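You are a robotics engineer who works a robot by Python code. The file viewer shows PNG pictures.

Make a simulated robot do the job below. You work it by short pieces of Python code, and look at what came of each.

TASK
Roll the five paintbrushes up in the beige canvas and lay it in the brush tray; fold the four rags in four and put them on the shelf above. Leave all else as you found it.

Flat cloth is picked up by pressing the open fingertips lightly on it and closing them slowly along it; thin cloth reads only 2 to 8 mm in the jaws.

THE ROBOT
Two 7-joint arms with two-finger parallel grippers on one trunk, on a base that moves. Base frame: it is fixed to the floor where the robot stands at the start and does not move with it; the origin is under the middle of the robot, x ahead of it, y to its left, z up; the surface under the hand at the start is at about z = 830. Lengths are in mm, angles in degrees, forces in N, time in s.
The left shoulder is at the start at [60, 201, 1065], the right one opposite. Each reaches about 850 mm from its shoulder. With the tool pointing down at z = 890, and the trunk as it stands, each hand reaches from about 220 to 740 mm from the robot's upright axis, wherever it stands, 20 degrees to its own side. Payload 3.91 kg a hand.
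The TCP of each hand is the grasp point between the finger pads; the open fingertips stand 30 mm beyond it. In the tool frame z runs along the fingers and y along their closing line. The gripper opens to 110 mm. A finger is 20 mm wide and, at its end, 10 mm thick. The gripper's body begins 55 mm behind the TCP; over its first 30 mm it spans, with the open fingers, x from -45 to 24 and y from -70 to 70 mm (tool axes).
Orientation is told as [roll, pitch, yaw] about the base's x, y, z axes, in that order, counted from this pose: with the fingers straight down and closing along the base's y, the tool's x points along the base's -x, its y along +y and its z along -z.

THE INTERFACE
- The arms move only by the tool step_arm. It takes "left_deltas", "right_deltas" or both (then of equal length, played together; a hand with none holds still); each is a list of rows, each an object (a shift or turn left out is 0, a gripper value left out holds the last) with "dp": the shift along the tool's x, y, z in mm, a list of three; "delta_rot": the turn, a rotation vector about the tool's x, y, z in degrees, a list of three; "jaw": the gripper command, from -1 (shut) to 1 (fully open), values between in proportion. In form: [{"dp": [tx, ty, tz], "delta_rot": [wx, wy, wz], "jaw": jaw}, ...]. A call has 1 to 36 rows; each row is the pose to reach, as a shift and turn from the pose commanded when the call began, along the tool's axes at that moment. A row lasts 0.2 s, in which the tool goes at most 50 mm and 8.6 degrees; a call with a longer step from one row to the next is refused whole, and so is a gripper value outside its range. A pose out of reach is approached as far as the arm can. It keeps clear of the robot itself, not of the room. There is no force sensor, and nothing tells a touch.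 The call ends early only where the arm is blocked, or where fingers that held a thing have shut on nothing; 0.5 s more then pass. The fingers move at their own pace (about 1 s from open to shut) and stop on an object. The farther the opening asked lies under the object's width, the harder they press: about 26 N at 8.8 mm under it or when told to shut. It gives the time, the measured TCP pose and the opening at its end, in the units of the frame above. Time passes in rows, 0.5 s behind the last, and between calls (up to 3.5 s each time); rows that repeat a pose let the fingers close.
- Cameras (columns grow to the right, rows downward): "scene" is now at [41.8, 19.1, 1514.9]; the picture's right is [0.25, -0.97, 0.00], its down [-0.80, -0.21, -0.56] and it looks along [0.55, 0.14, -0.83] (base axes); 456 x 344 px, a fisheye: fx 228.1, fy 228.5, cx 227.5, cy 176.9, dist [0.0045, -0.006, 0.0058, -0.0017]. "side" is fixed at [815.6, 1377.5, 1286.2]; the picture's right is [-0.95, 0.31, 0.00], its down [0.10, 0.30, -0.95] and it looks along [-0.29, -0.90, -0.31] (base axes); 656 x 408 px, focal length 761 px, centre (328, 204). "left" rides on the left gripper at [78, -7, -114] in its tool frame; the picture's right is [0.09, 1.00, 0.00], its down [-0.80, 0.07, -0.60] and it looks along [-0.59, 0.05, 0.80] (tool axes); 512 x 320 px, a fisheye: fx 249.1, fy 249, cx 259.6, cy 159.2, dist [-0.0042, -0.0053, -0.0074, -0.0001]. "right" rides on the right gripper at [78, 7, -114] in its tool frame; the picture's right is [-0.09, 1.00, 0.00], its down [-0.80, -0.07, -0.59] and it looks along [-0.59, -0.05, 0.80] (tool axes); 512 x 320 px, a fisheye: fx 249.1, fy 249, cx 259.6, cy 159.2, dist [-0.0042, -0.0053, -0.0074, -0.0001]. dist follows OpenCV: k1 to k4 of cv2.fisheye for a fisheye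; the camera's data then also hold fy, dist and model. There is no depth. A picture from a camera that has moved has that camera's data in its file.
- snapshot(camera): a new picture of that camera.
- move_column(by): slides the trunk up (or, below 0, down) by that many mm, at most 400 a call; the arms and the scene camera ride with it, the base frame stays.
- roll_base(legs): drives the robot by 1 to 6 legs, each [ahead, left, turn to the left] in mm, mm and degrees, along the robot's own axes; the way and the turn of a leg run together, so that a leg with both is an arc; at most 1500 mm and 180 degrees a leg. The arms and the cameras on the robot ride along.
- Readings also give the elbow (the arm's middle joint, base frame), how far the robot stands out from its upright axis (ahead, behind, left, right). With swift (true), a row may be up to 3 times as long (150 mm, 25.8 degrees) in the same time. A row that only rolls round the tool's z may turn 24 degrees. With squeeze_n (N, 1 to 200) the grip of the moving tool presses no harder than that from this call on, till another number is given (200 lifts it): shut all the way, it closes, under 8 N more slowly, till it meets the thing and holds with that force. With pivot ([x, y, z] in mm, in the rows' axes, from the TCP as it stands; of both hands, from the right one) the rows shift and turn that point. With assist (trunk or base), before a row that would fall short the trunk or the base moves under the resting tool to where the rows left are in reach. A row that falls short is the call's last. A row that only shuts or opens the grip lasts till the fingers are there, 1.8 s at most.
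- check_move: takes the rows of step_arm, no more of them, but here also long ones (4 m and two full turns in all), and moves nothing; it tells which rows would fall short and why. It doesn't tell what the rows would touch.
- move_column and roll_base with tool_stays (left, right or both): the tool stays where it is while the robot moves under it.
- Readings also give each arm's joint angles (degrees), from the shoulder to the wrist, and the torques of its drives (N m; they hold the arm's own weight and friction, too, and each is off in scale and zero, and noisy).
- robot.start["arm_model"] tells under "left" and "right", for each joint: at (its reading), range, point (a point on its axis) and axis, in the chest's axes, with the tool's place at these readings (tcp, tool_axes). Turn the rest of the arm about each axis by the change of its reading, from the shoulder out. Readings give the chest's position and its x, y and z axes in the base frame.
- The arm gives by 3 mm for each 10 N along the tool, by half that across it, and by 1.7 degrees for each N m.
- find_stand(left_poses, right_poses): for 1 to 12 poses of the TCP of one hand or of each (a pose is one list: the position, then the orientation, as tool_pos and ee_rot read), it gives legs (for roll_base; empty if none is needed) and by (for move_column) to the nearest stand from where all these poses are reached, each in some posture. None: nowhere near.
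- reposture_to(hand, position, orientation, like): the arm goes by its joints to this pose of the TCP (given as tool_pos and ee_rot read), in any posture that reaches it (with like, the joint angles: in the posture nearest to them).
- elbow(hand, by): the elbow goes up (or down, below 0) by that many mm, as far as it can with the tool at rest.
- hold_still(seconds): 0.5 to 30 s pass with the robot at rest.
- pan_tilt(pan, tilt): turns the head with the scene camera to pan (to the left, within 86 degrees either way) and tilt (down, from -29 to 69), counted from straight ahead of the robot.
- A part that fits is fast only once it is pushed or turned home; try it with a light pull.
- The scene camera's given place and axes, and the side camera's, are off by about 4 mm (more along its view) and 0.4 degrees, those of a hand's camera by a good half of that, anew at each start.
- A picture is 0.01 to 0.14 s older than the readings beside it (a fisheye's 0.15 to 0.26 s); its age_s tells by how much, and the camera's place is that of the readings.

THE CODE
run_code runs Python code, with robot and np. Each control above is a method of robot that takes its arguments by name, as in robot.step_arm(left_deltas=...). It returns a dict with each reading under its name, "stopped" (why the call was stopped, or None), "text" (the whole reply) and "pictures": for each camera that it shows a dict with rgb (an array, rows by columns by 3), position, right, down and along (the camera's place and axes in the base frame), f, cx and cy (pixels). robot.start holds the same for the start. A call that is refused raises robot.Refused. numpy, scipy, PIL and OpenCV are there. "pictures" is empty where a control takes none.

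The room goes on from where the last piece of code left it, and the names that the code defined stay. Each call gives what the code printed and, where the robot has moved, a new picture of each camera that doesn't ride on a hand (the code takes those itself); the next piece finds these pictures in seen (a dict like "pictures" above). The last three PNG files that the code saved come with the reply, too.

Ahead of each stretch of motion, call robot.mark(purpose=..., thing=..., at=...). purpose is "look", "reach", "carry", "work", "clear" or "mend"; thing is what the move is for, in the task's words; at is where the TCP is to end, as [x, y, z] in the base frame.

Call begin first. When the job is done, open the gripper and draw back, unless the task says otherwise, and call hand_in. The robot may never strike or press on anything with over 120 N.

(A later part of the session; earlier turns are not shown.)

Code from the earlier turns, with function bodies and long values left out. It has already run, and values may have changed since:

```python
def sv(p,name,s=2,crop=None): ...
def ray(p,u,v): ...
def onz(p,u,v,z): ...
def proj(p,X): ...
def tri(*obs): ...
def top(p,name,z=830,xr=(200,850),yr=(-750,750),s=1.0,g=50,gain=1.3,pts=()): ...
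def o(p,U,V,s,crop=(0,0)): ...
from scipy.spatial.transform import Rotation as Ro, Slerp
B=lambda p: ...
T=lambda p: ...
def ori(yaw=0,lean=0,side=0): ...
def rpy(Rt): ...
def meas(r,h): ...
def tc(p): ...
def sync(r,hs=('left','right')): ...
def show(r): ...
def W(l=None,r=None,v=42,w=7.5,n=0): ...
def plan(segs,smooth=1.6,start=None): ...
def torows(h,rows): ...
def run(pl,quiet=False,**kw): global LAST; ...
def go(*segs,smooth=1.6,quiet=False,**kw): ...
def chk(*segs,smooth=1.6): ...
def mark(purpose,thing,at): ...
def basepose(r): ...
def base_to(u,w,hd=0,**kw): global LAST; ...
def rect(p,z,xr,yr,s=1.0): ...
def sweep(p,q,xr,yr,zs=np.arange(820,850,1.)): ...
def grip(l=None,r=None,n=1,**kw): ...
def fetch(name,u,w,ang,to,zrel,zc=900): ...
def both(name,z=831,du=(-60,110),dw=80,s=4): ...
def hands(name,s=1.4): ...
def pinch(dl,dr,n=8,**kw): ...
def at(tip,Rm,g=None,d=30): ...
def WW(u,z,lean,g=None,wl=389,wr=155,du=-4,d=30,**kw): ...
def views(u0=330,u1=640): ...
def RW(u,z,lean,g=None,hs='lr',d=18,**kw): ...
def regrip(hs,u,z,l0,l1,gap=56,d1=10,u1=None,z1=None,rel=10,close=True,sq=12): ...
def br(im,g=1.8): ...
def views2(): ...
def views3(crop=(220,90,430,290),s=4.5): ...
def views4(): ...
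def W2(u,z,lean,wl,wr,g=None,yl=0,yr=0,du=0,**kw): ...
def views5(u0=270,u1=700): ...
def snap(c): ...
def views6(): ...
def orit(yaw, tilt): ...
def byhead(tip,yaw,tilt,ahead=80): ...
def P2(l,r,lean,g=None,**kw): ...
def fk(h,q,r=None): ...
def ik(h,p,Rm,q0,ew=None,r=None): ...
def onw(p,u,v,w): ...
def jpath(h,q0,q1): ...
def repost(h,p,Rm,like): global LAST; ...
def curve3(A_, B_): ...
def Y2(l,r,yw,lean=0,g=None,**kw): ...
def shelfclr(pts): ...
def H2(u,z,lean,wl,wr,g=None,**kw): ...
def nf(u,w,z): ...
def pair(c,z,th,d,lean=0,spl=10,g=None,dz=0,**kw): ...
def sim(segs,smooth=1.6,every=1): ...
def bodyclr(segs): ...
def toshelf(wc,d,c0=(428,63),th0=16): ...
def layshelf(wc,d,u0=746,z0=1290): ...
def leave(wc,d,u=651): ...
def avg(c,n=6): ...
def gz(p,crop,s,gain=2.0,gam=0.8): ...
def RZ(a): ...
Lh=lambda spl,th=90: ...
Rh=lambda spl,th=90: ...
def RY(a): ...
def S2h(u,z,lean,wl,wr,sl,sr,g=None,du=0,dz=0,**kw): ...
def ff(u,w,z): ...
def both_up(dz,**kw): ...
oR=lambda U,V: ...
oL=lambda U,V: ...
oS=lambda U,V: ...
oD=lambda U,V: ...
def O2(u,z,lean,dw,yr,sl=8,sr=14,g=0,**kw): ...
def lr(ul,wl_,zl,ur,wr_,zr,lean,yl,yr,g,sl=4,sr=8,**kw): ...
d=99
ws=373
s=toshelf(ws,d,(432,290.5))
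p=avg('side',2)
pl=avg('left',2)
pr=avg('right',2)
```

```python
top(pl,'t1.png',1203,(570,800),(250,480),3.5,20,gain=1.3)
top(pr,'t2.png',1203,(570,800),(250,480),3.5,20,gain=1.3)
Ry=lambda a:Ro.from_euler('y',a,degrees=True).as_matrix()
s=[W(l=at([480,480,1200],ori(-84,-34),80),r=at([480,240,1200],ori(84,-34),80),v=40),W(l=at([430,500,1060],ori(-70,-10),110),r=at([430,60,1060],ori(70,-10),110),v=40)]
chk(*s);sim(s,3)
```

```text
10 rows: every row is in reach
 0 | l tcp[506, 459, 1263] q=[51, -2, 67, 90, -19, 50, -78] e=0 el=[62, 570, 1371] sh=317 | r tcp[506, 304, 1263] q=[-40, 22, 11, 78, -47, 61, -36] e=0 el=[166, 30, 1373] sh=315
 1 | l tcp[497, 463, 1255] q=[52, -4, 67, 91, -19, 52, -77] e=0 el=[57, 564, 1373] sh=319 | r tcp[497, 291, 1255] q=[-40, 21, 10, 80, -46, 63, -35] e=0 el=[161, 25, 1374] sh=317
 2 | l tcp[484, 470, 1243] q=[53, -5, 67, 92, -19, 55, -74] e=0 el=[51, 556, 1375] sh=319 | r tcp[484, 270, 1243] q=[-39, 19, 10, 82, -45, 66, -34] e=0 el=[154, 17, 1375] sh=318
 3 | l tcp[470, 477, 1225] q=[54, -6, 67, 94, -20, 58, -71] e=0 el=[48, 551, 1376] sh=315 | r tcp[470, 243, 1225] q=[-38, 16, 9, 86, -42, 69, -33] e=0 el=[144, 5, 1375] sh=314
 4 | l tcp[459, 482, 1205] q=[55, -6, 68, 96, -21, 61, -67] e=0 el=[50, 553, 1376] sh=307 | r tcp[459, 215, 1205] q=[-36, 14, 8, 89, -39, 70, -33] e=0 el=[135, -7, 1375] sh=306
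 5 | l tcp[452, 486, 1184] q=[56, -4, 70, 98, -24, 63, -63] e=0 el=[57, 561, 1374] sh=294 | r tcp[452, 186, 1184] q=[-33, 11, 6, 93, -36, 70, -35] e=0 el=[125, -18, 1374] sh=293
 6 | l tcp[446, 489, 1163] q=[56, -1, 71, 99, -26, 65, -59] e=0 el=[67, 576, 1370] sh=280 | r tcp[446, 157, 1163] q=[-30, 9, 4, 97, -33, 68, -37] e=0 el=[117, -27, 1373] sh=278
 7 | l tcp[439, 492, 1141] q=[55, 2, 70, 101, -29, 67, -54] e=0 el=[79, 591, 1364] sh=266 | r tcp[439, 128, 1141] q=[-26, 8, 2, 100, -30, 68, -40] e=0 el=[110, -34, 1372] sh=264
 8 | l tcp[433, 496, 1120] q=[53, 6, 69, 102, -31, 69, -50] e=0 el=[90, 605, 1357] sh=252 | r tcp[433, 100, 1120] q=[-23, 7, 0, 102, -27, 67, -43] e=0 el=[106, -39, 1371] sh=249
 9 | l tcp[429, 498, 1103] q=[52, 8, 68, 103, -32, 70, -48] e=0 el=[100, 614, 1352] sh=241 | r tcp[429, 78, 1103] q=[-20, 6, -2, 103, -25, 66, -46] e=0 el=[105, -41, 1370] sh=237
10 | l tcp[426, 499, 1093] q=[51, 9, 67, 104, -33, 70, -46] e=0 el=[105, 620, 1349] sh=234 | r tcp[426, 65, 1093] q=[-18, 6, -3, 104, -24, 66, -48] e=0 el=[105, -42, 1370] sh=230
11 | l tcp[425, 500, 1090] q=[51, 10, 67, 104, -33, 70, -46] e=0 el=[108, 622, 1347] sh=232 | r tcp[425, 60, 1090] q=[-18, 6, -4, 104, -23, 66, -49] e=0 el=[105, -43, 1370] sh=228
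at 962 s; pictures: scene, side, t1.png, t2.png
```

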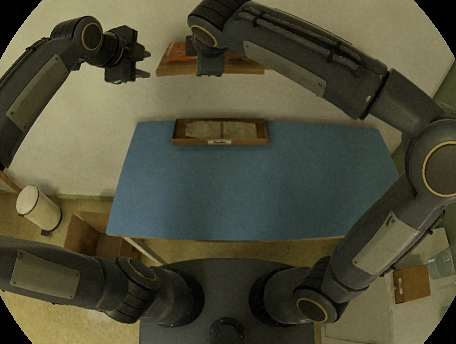

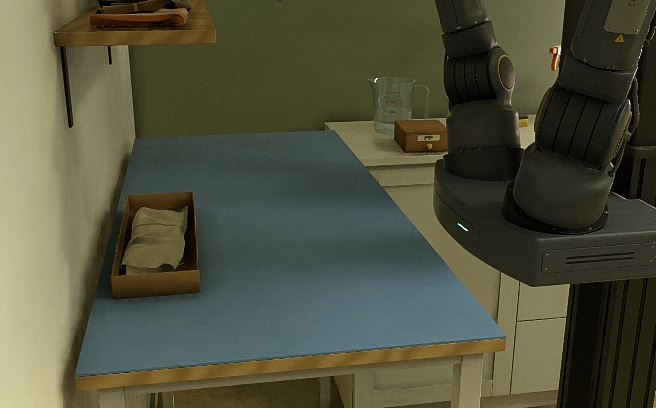

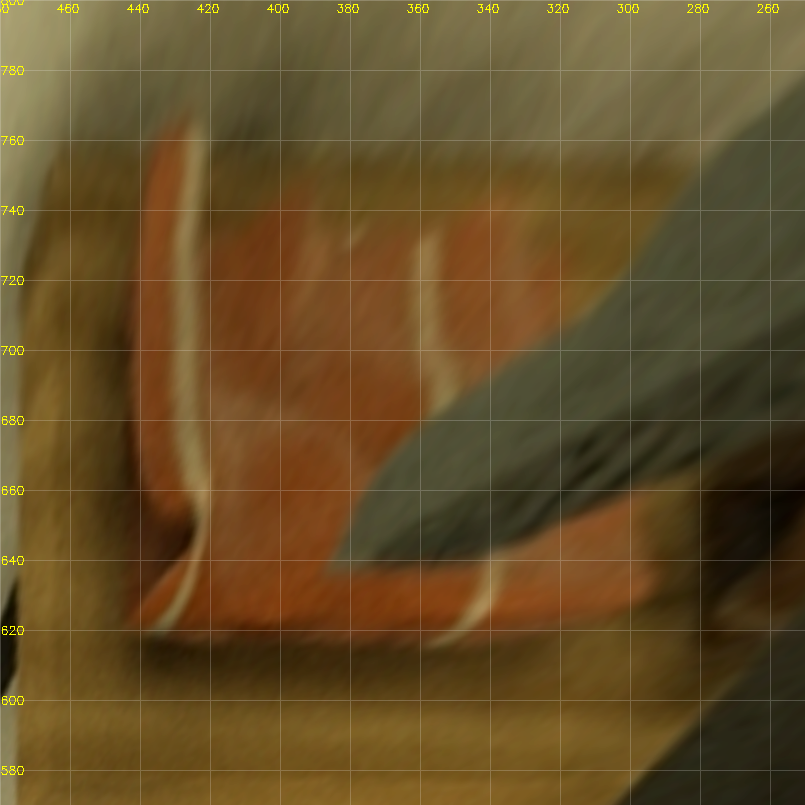

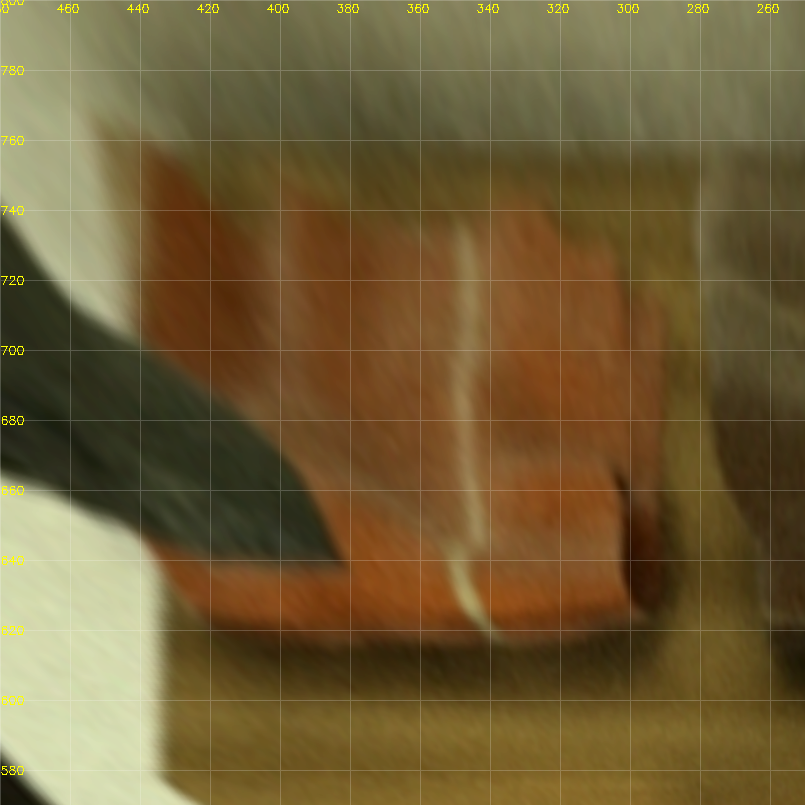

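```python
mark('clear','orange rag',[425,500,1090])
go(*s)
p=avg('scene',4)
top(p,'t1.png',1200,(540,820),(-260,500),1.7,50,gain=1.2)
sv(gz(p,(140,20,400,160),3,1.3),'t2.png')
q=avg('side',3);sv(gz(q,(30,0,330,320),2,1.4),'t3.png')
```

```text
t=964.9 stopped=None
 l p=[ 425.1  500.  1089.3] err=[ 0.3  0.  -0.2] aerr=0.2 gap=108.7 q=[55, 12, 72, 104, -35, 72, -44] el=[ 110.  630. 1342.]
 r p=[ 425.3   60.4 1089.4] err=[ 0.5  0.4 -0.1] aerr=0.3 gap=107.9 q=[-17, 6, -3, 104, -23, 66, -49] el=[ 104.  -44. 1369.]
at 965 s; pictures: scene, side, t1.png, t2.png, t3.png
```

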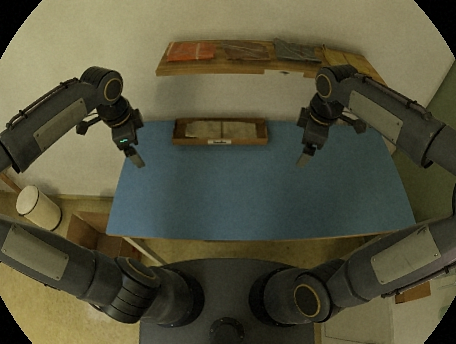

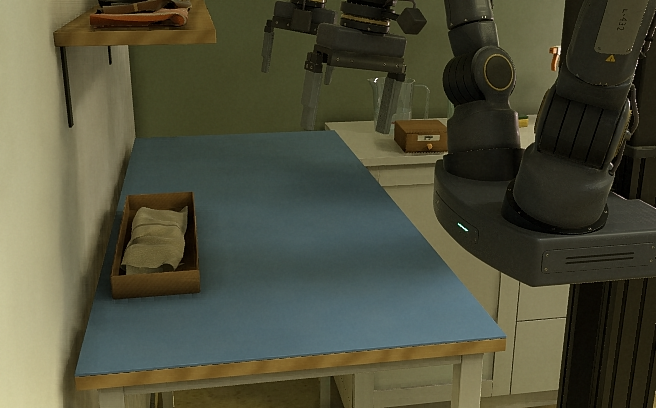

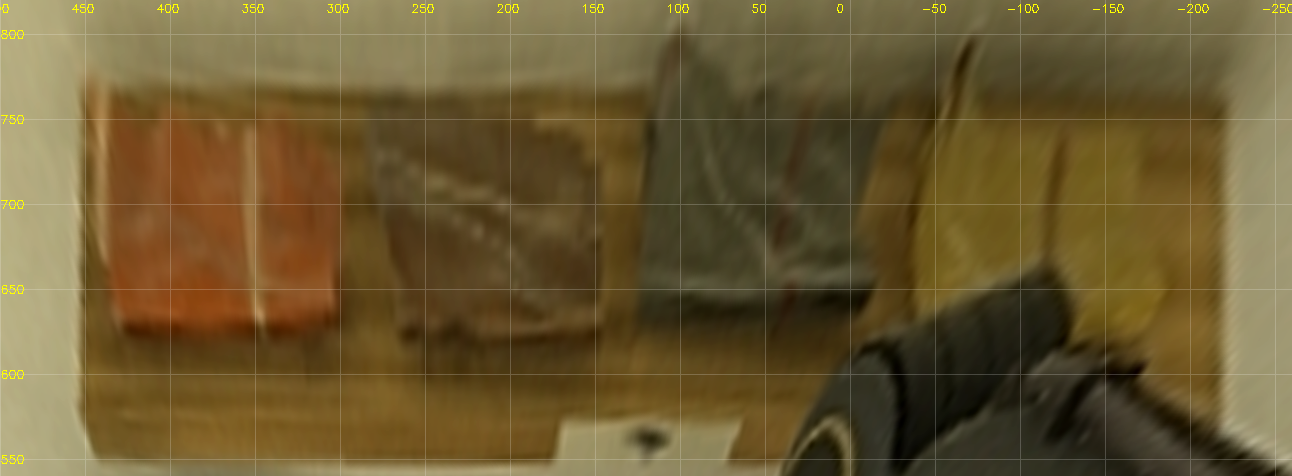

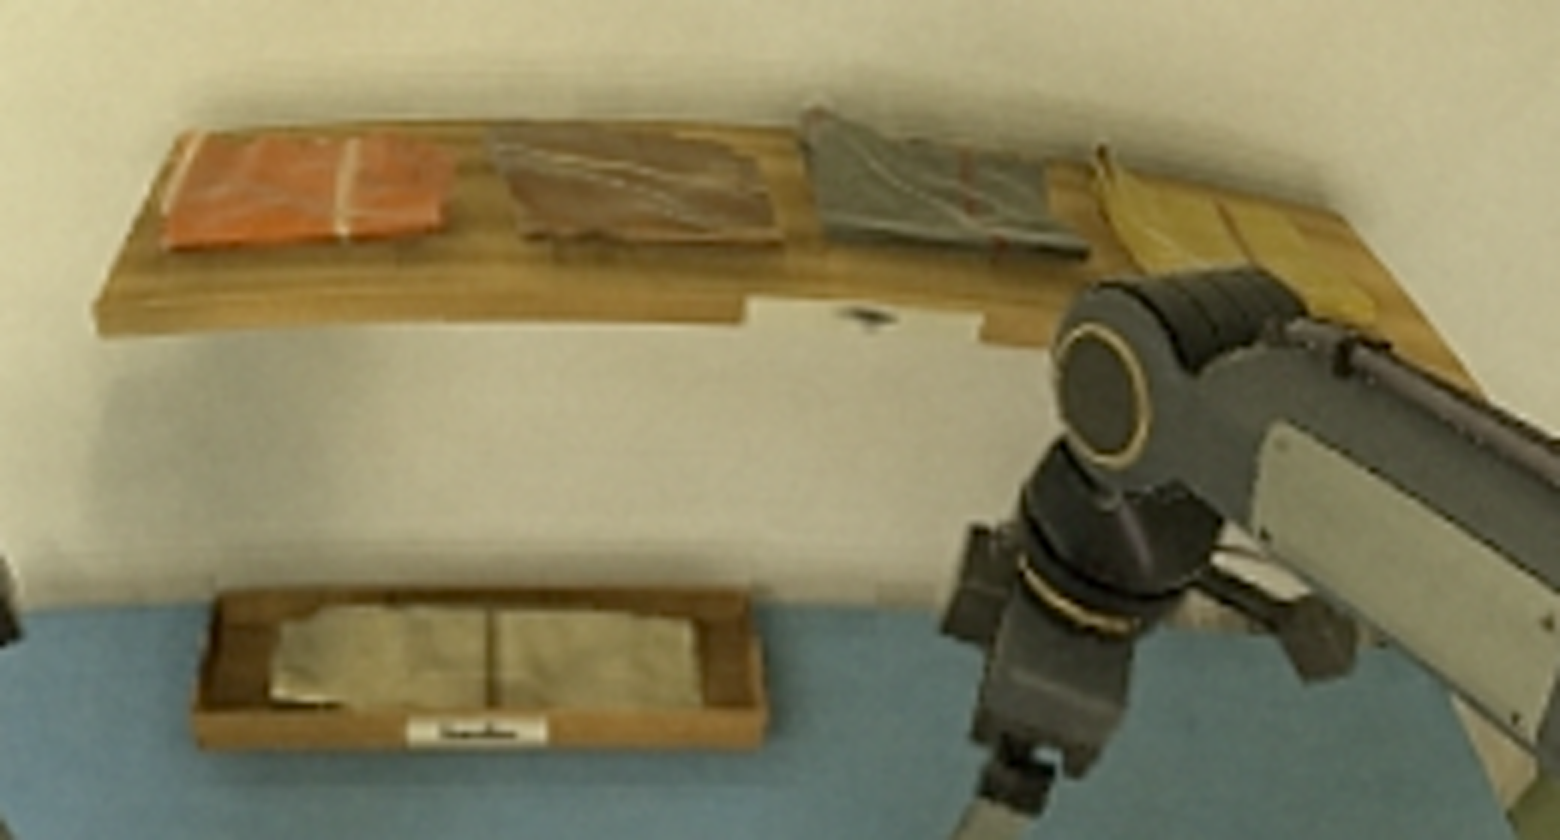

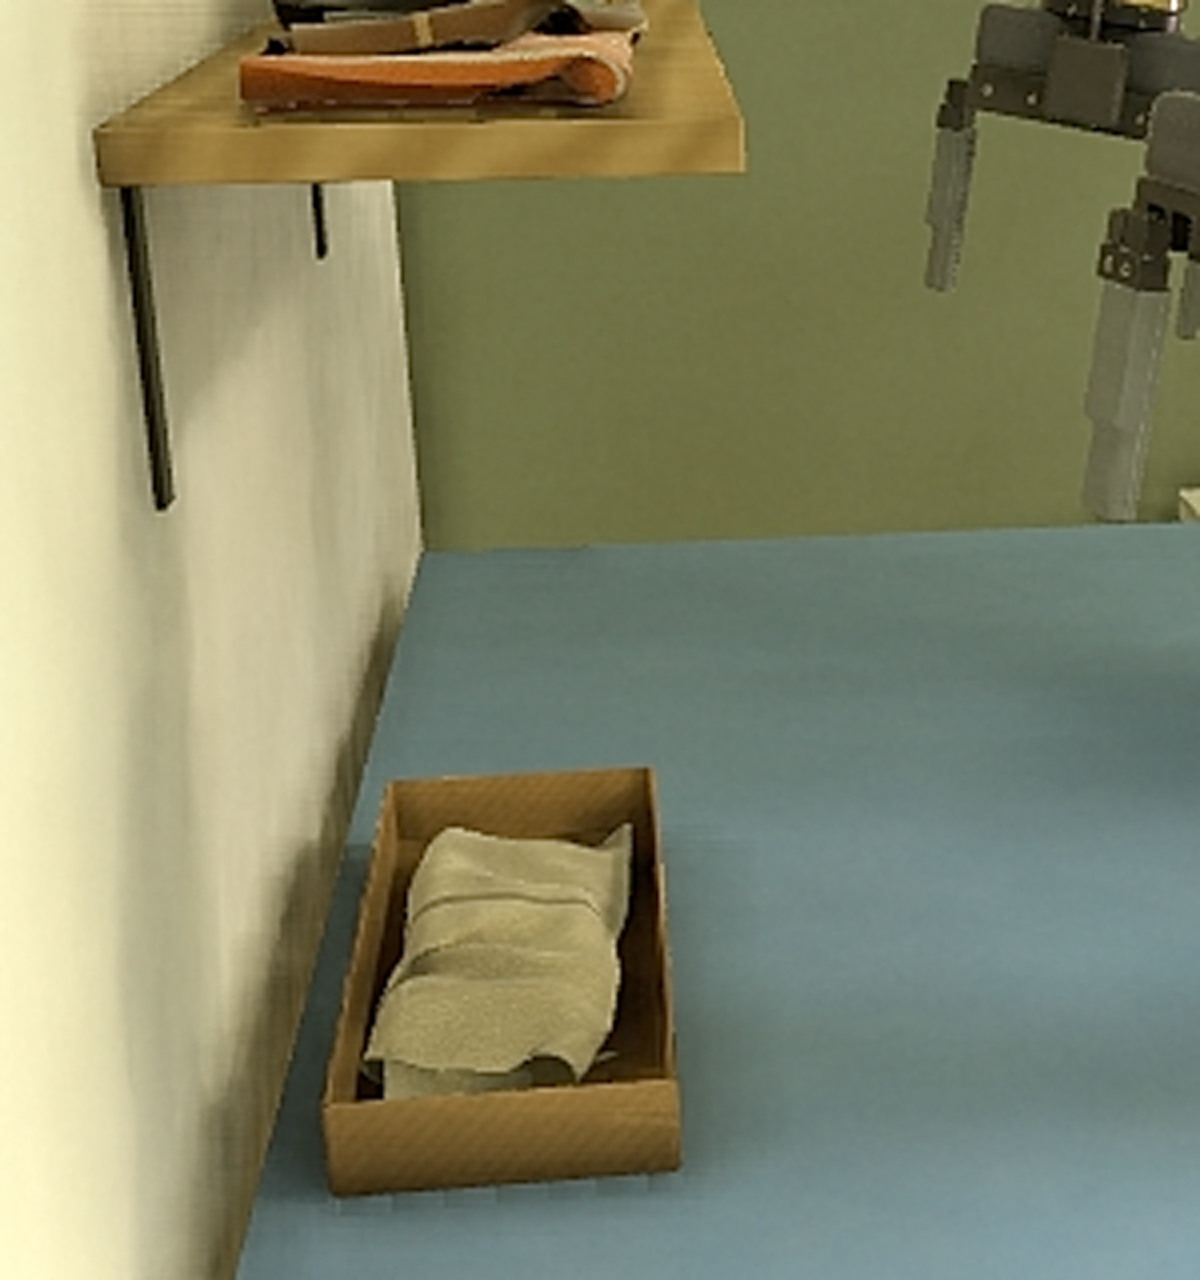

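```python
s0=robot.start['pictures']['side']['rgb'];s1=np.clip(q['rgb'],0,255).astype(np.uint8)
import cv2
from PIL import Image
im=np.vstack([s0,s1]);Image.fromarray(cv2.resize(im,None,fx=1.8,fy=1.8,interpolation=cv2.INTER_CUBIC)).save('t1.png')
c0=robot.start['pictures']['scene']['rgb'];c1=np.clip(p['rgb'],0,255).astype(np.uint8)
Image.fromarray(cv2.resize(np.hstack([c0,c1]),None,fx=2,fy=2,interpolation=cv2.INTER_CUBIC)).save('t2.png')
```

```text
at 965 s; pictures: t1.png, t2.png
```

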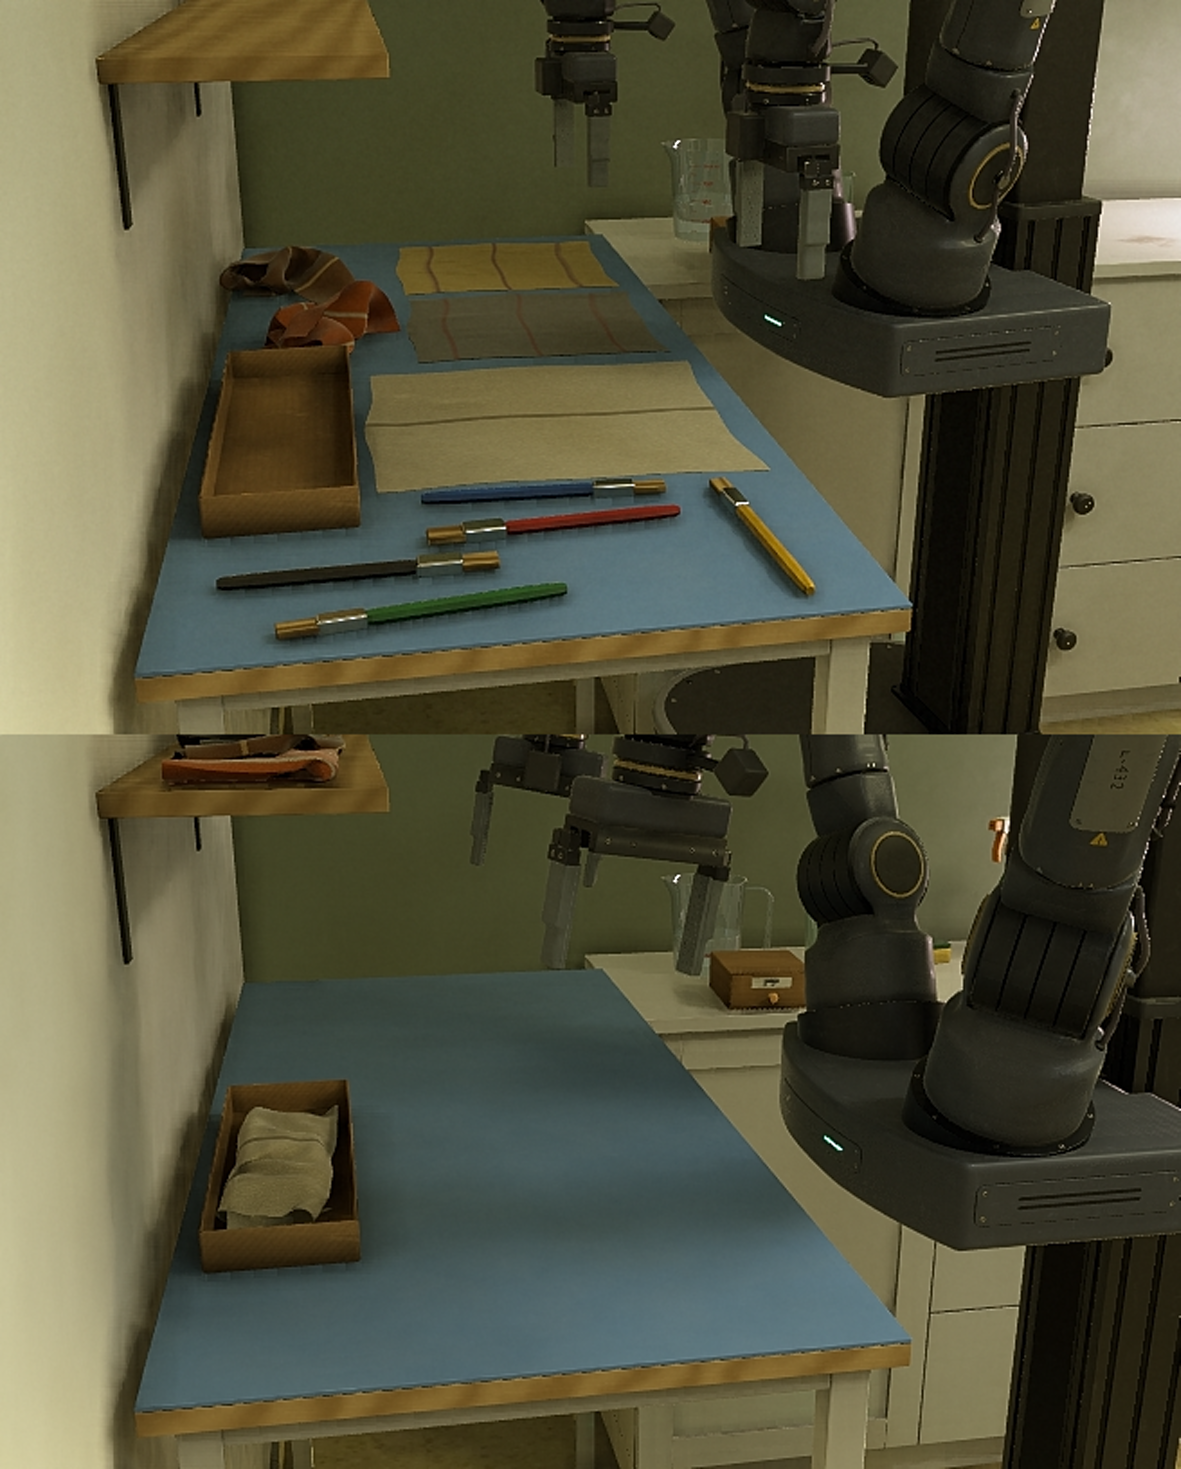

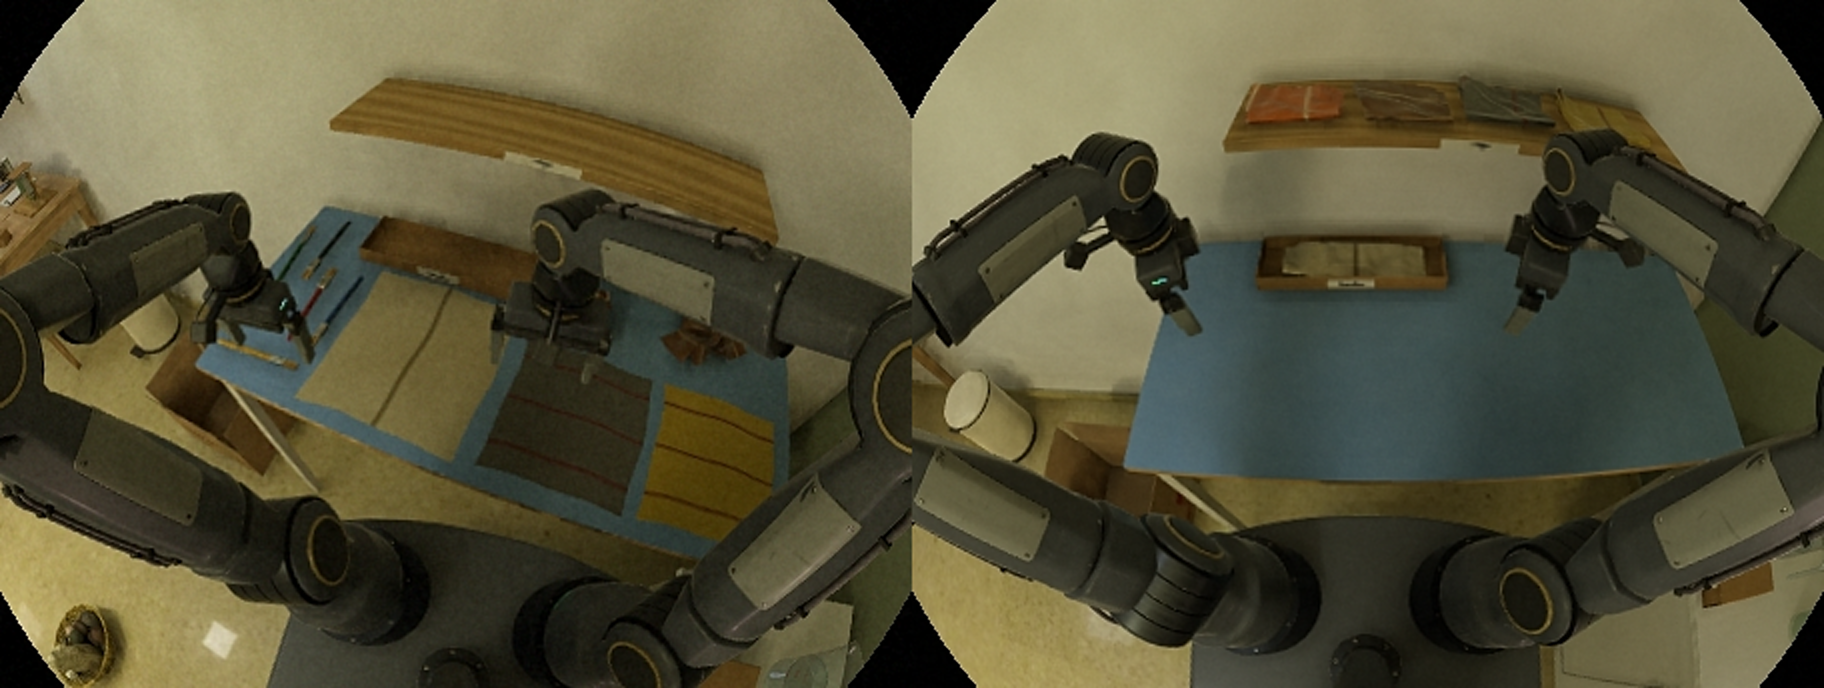

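Request:
hand_in()

```text
Handed in.
```

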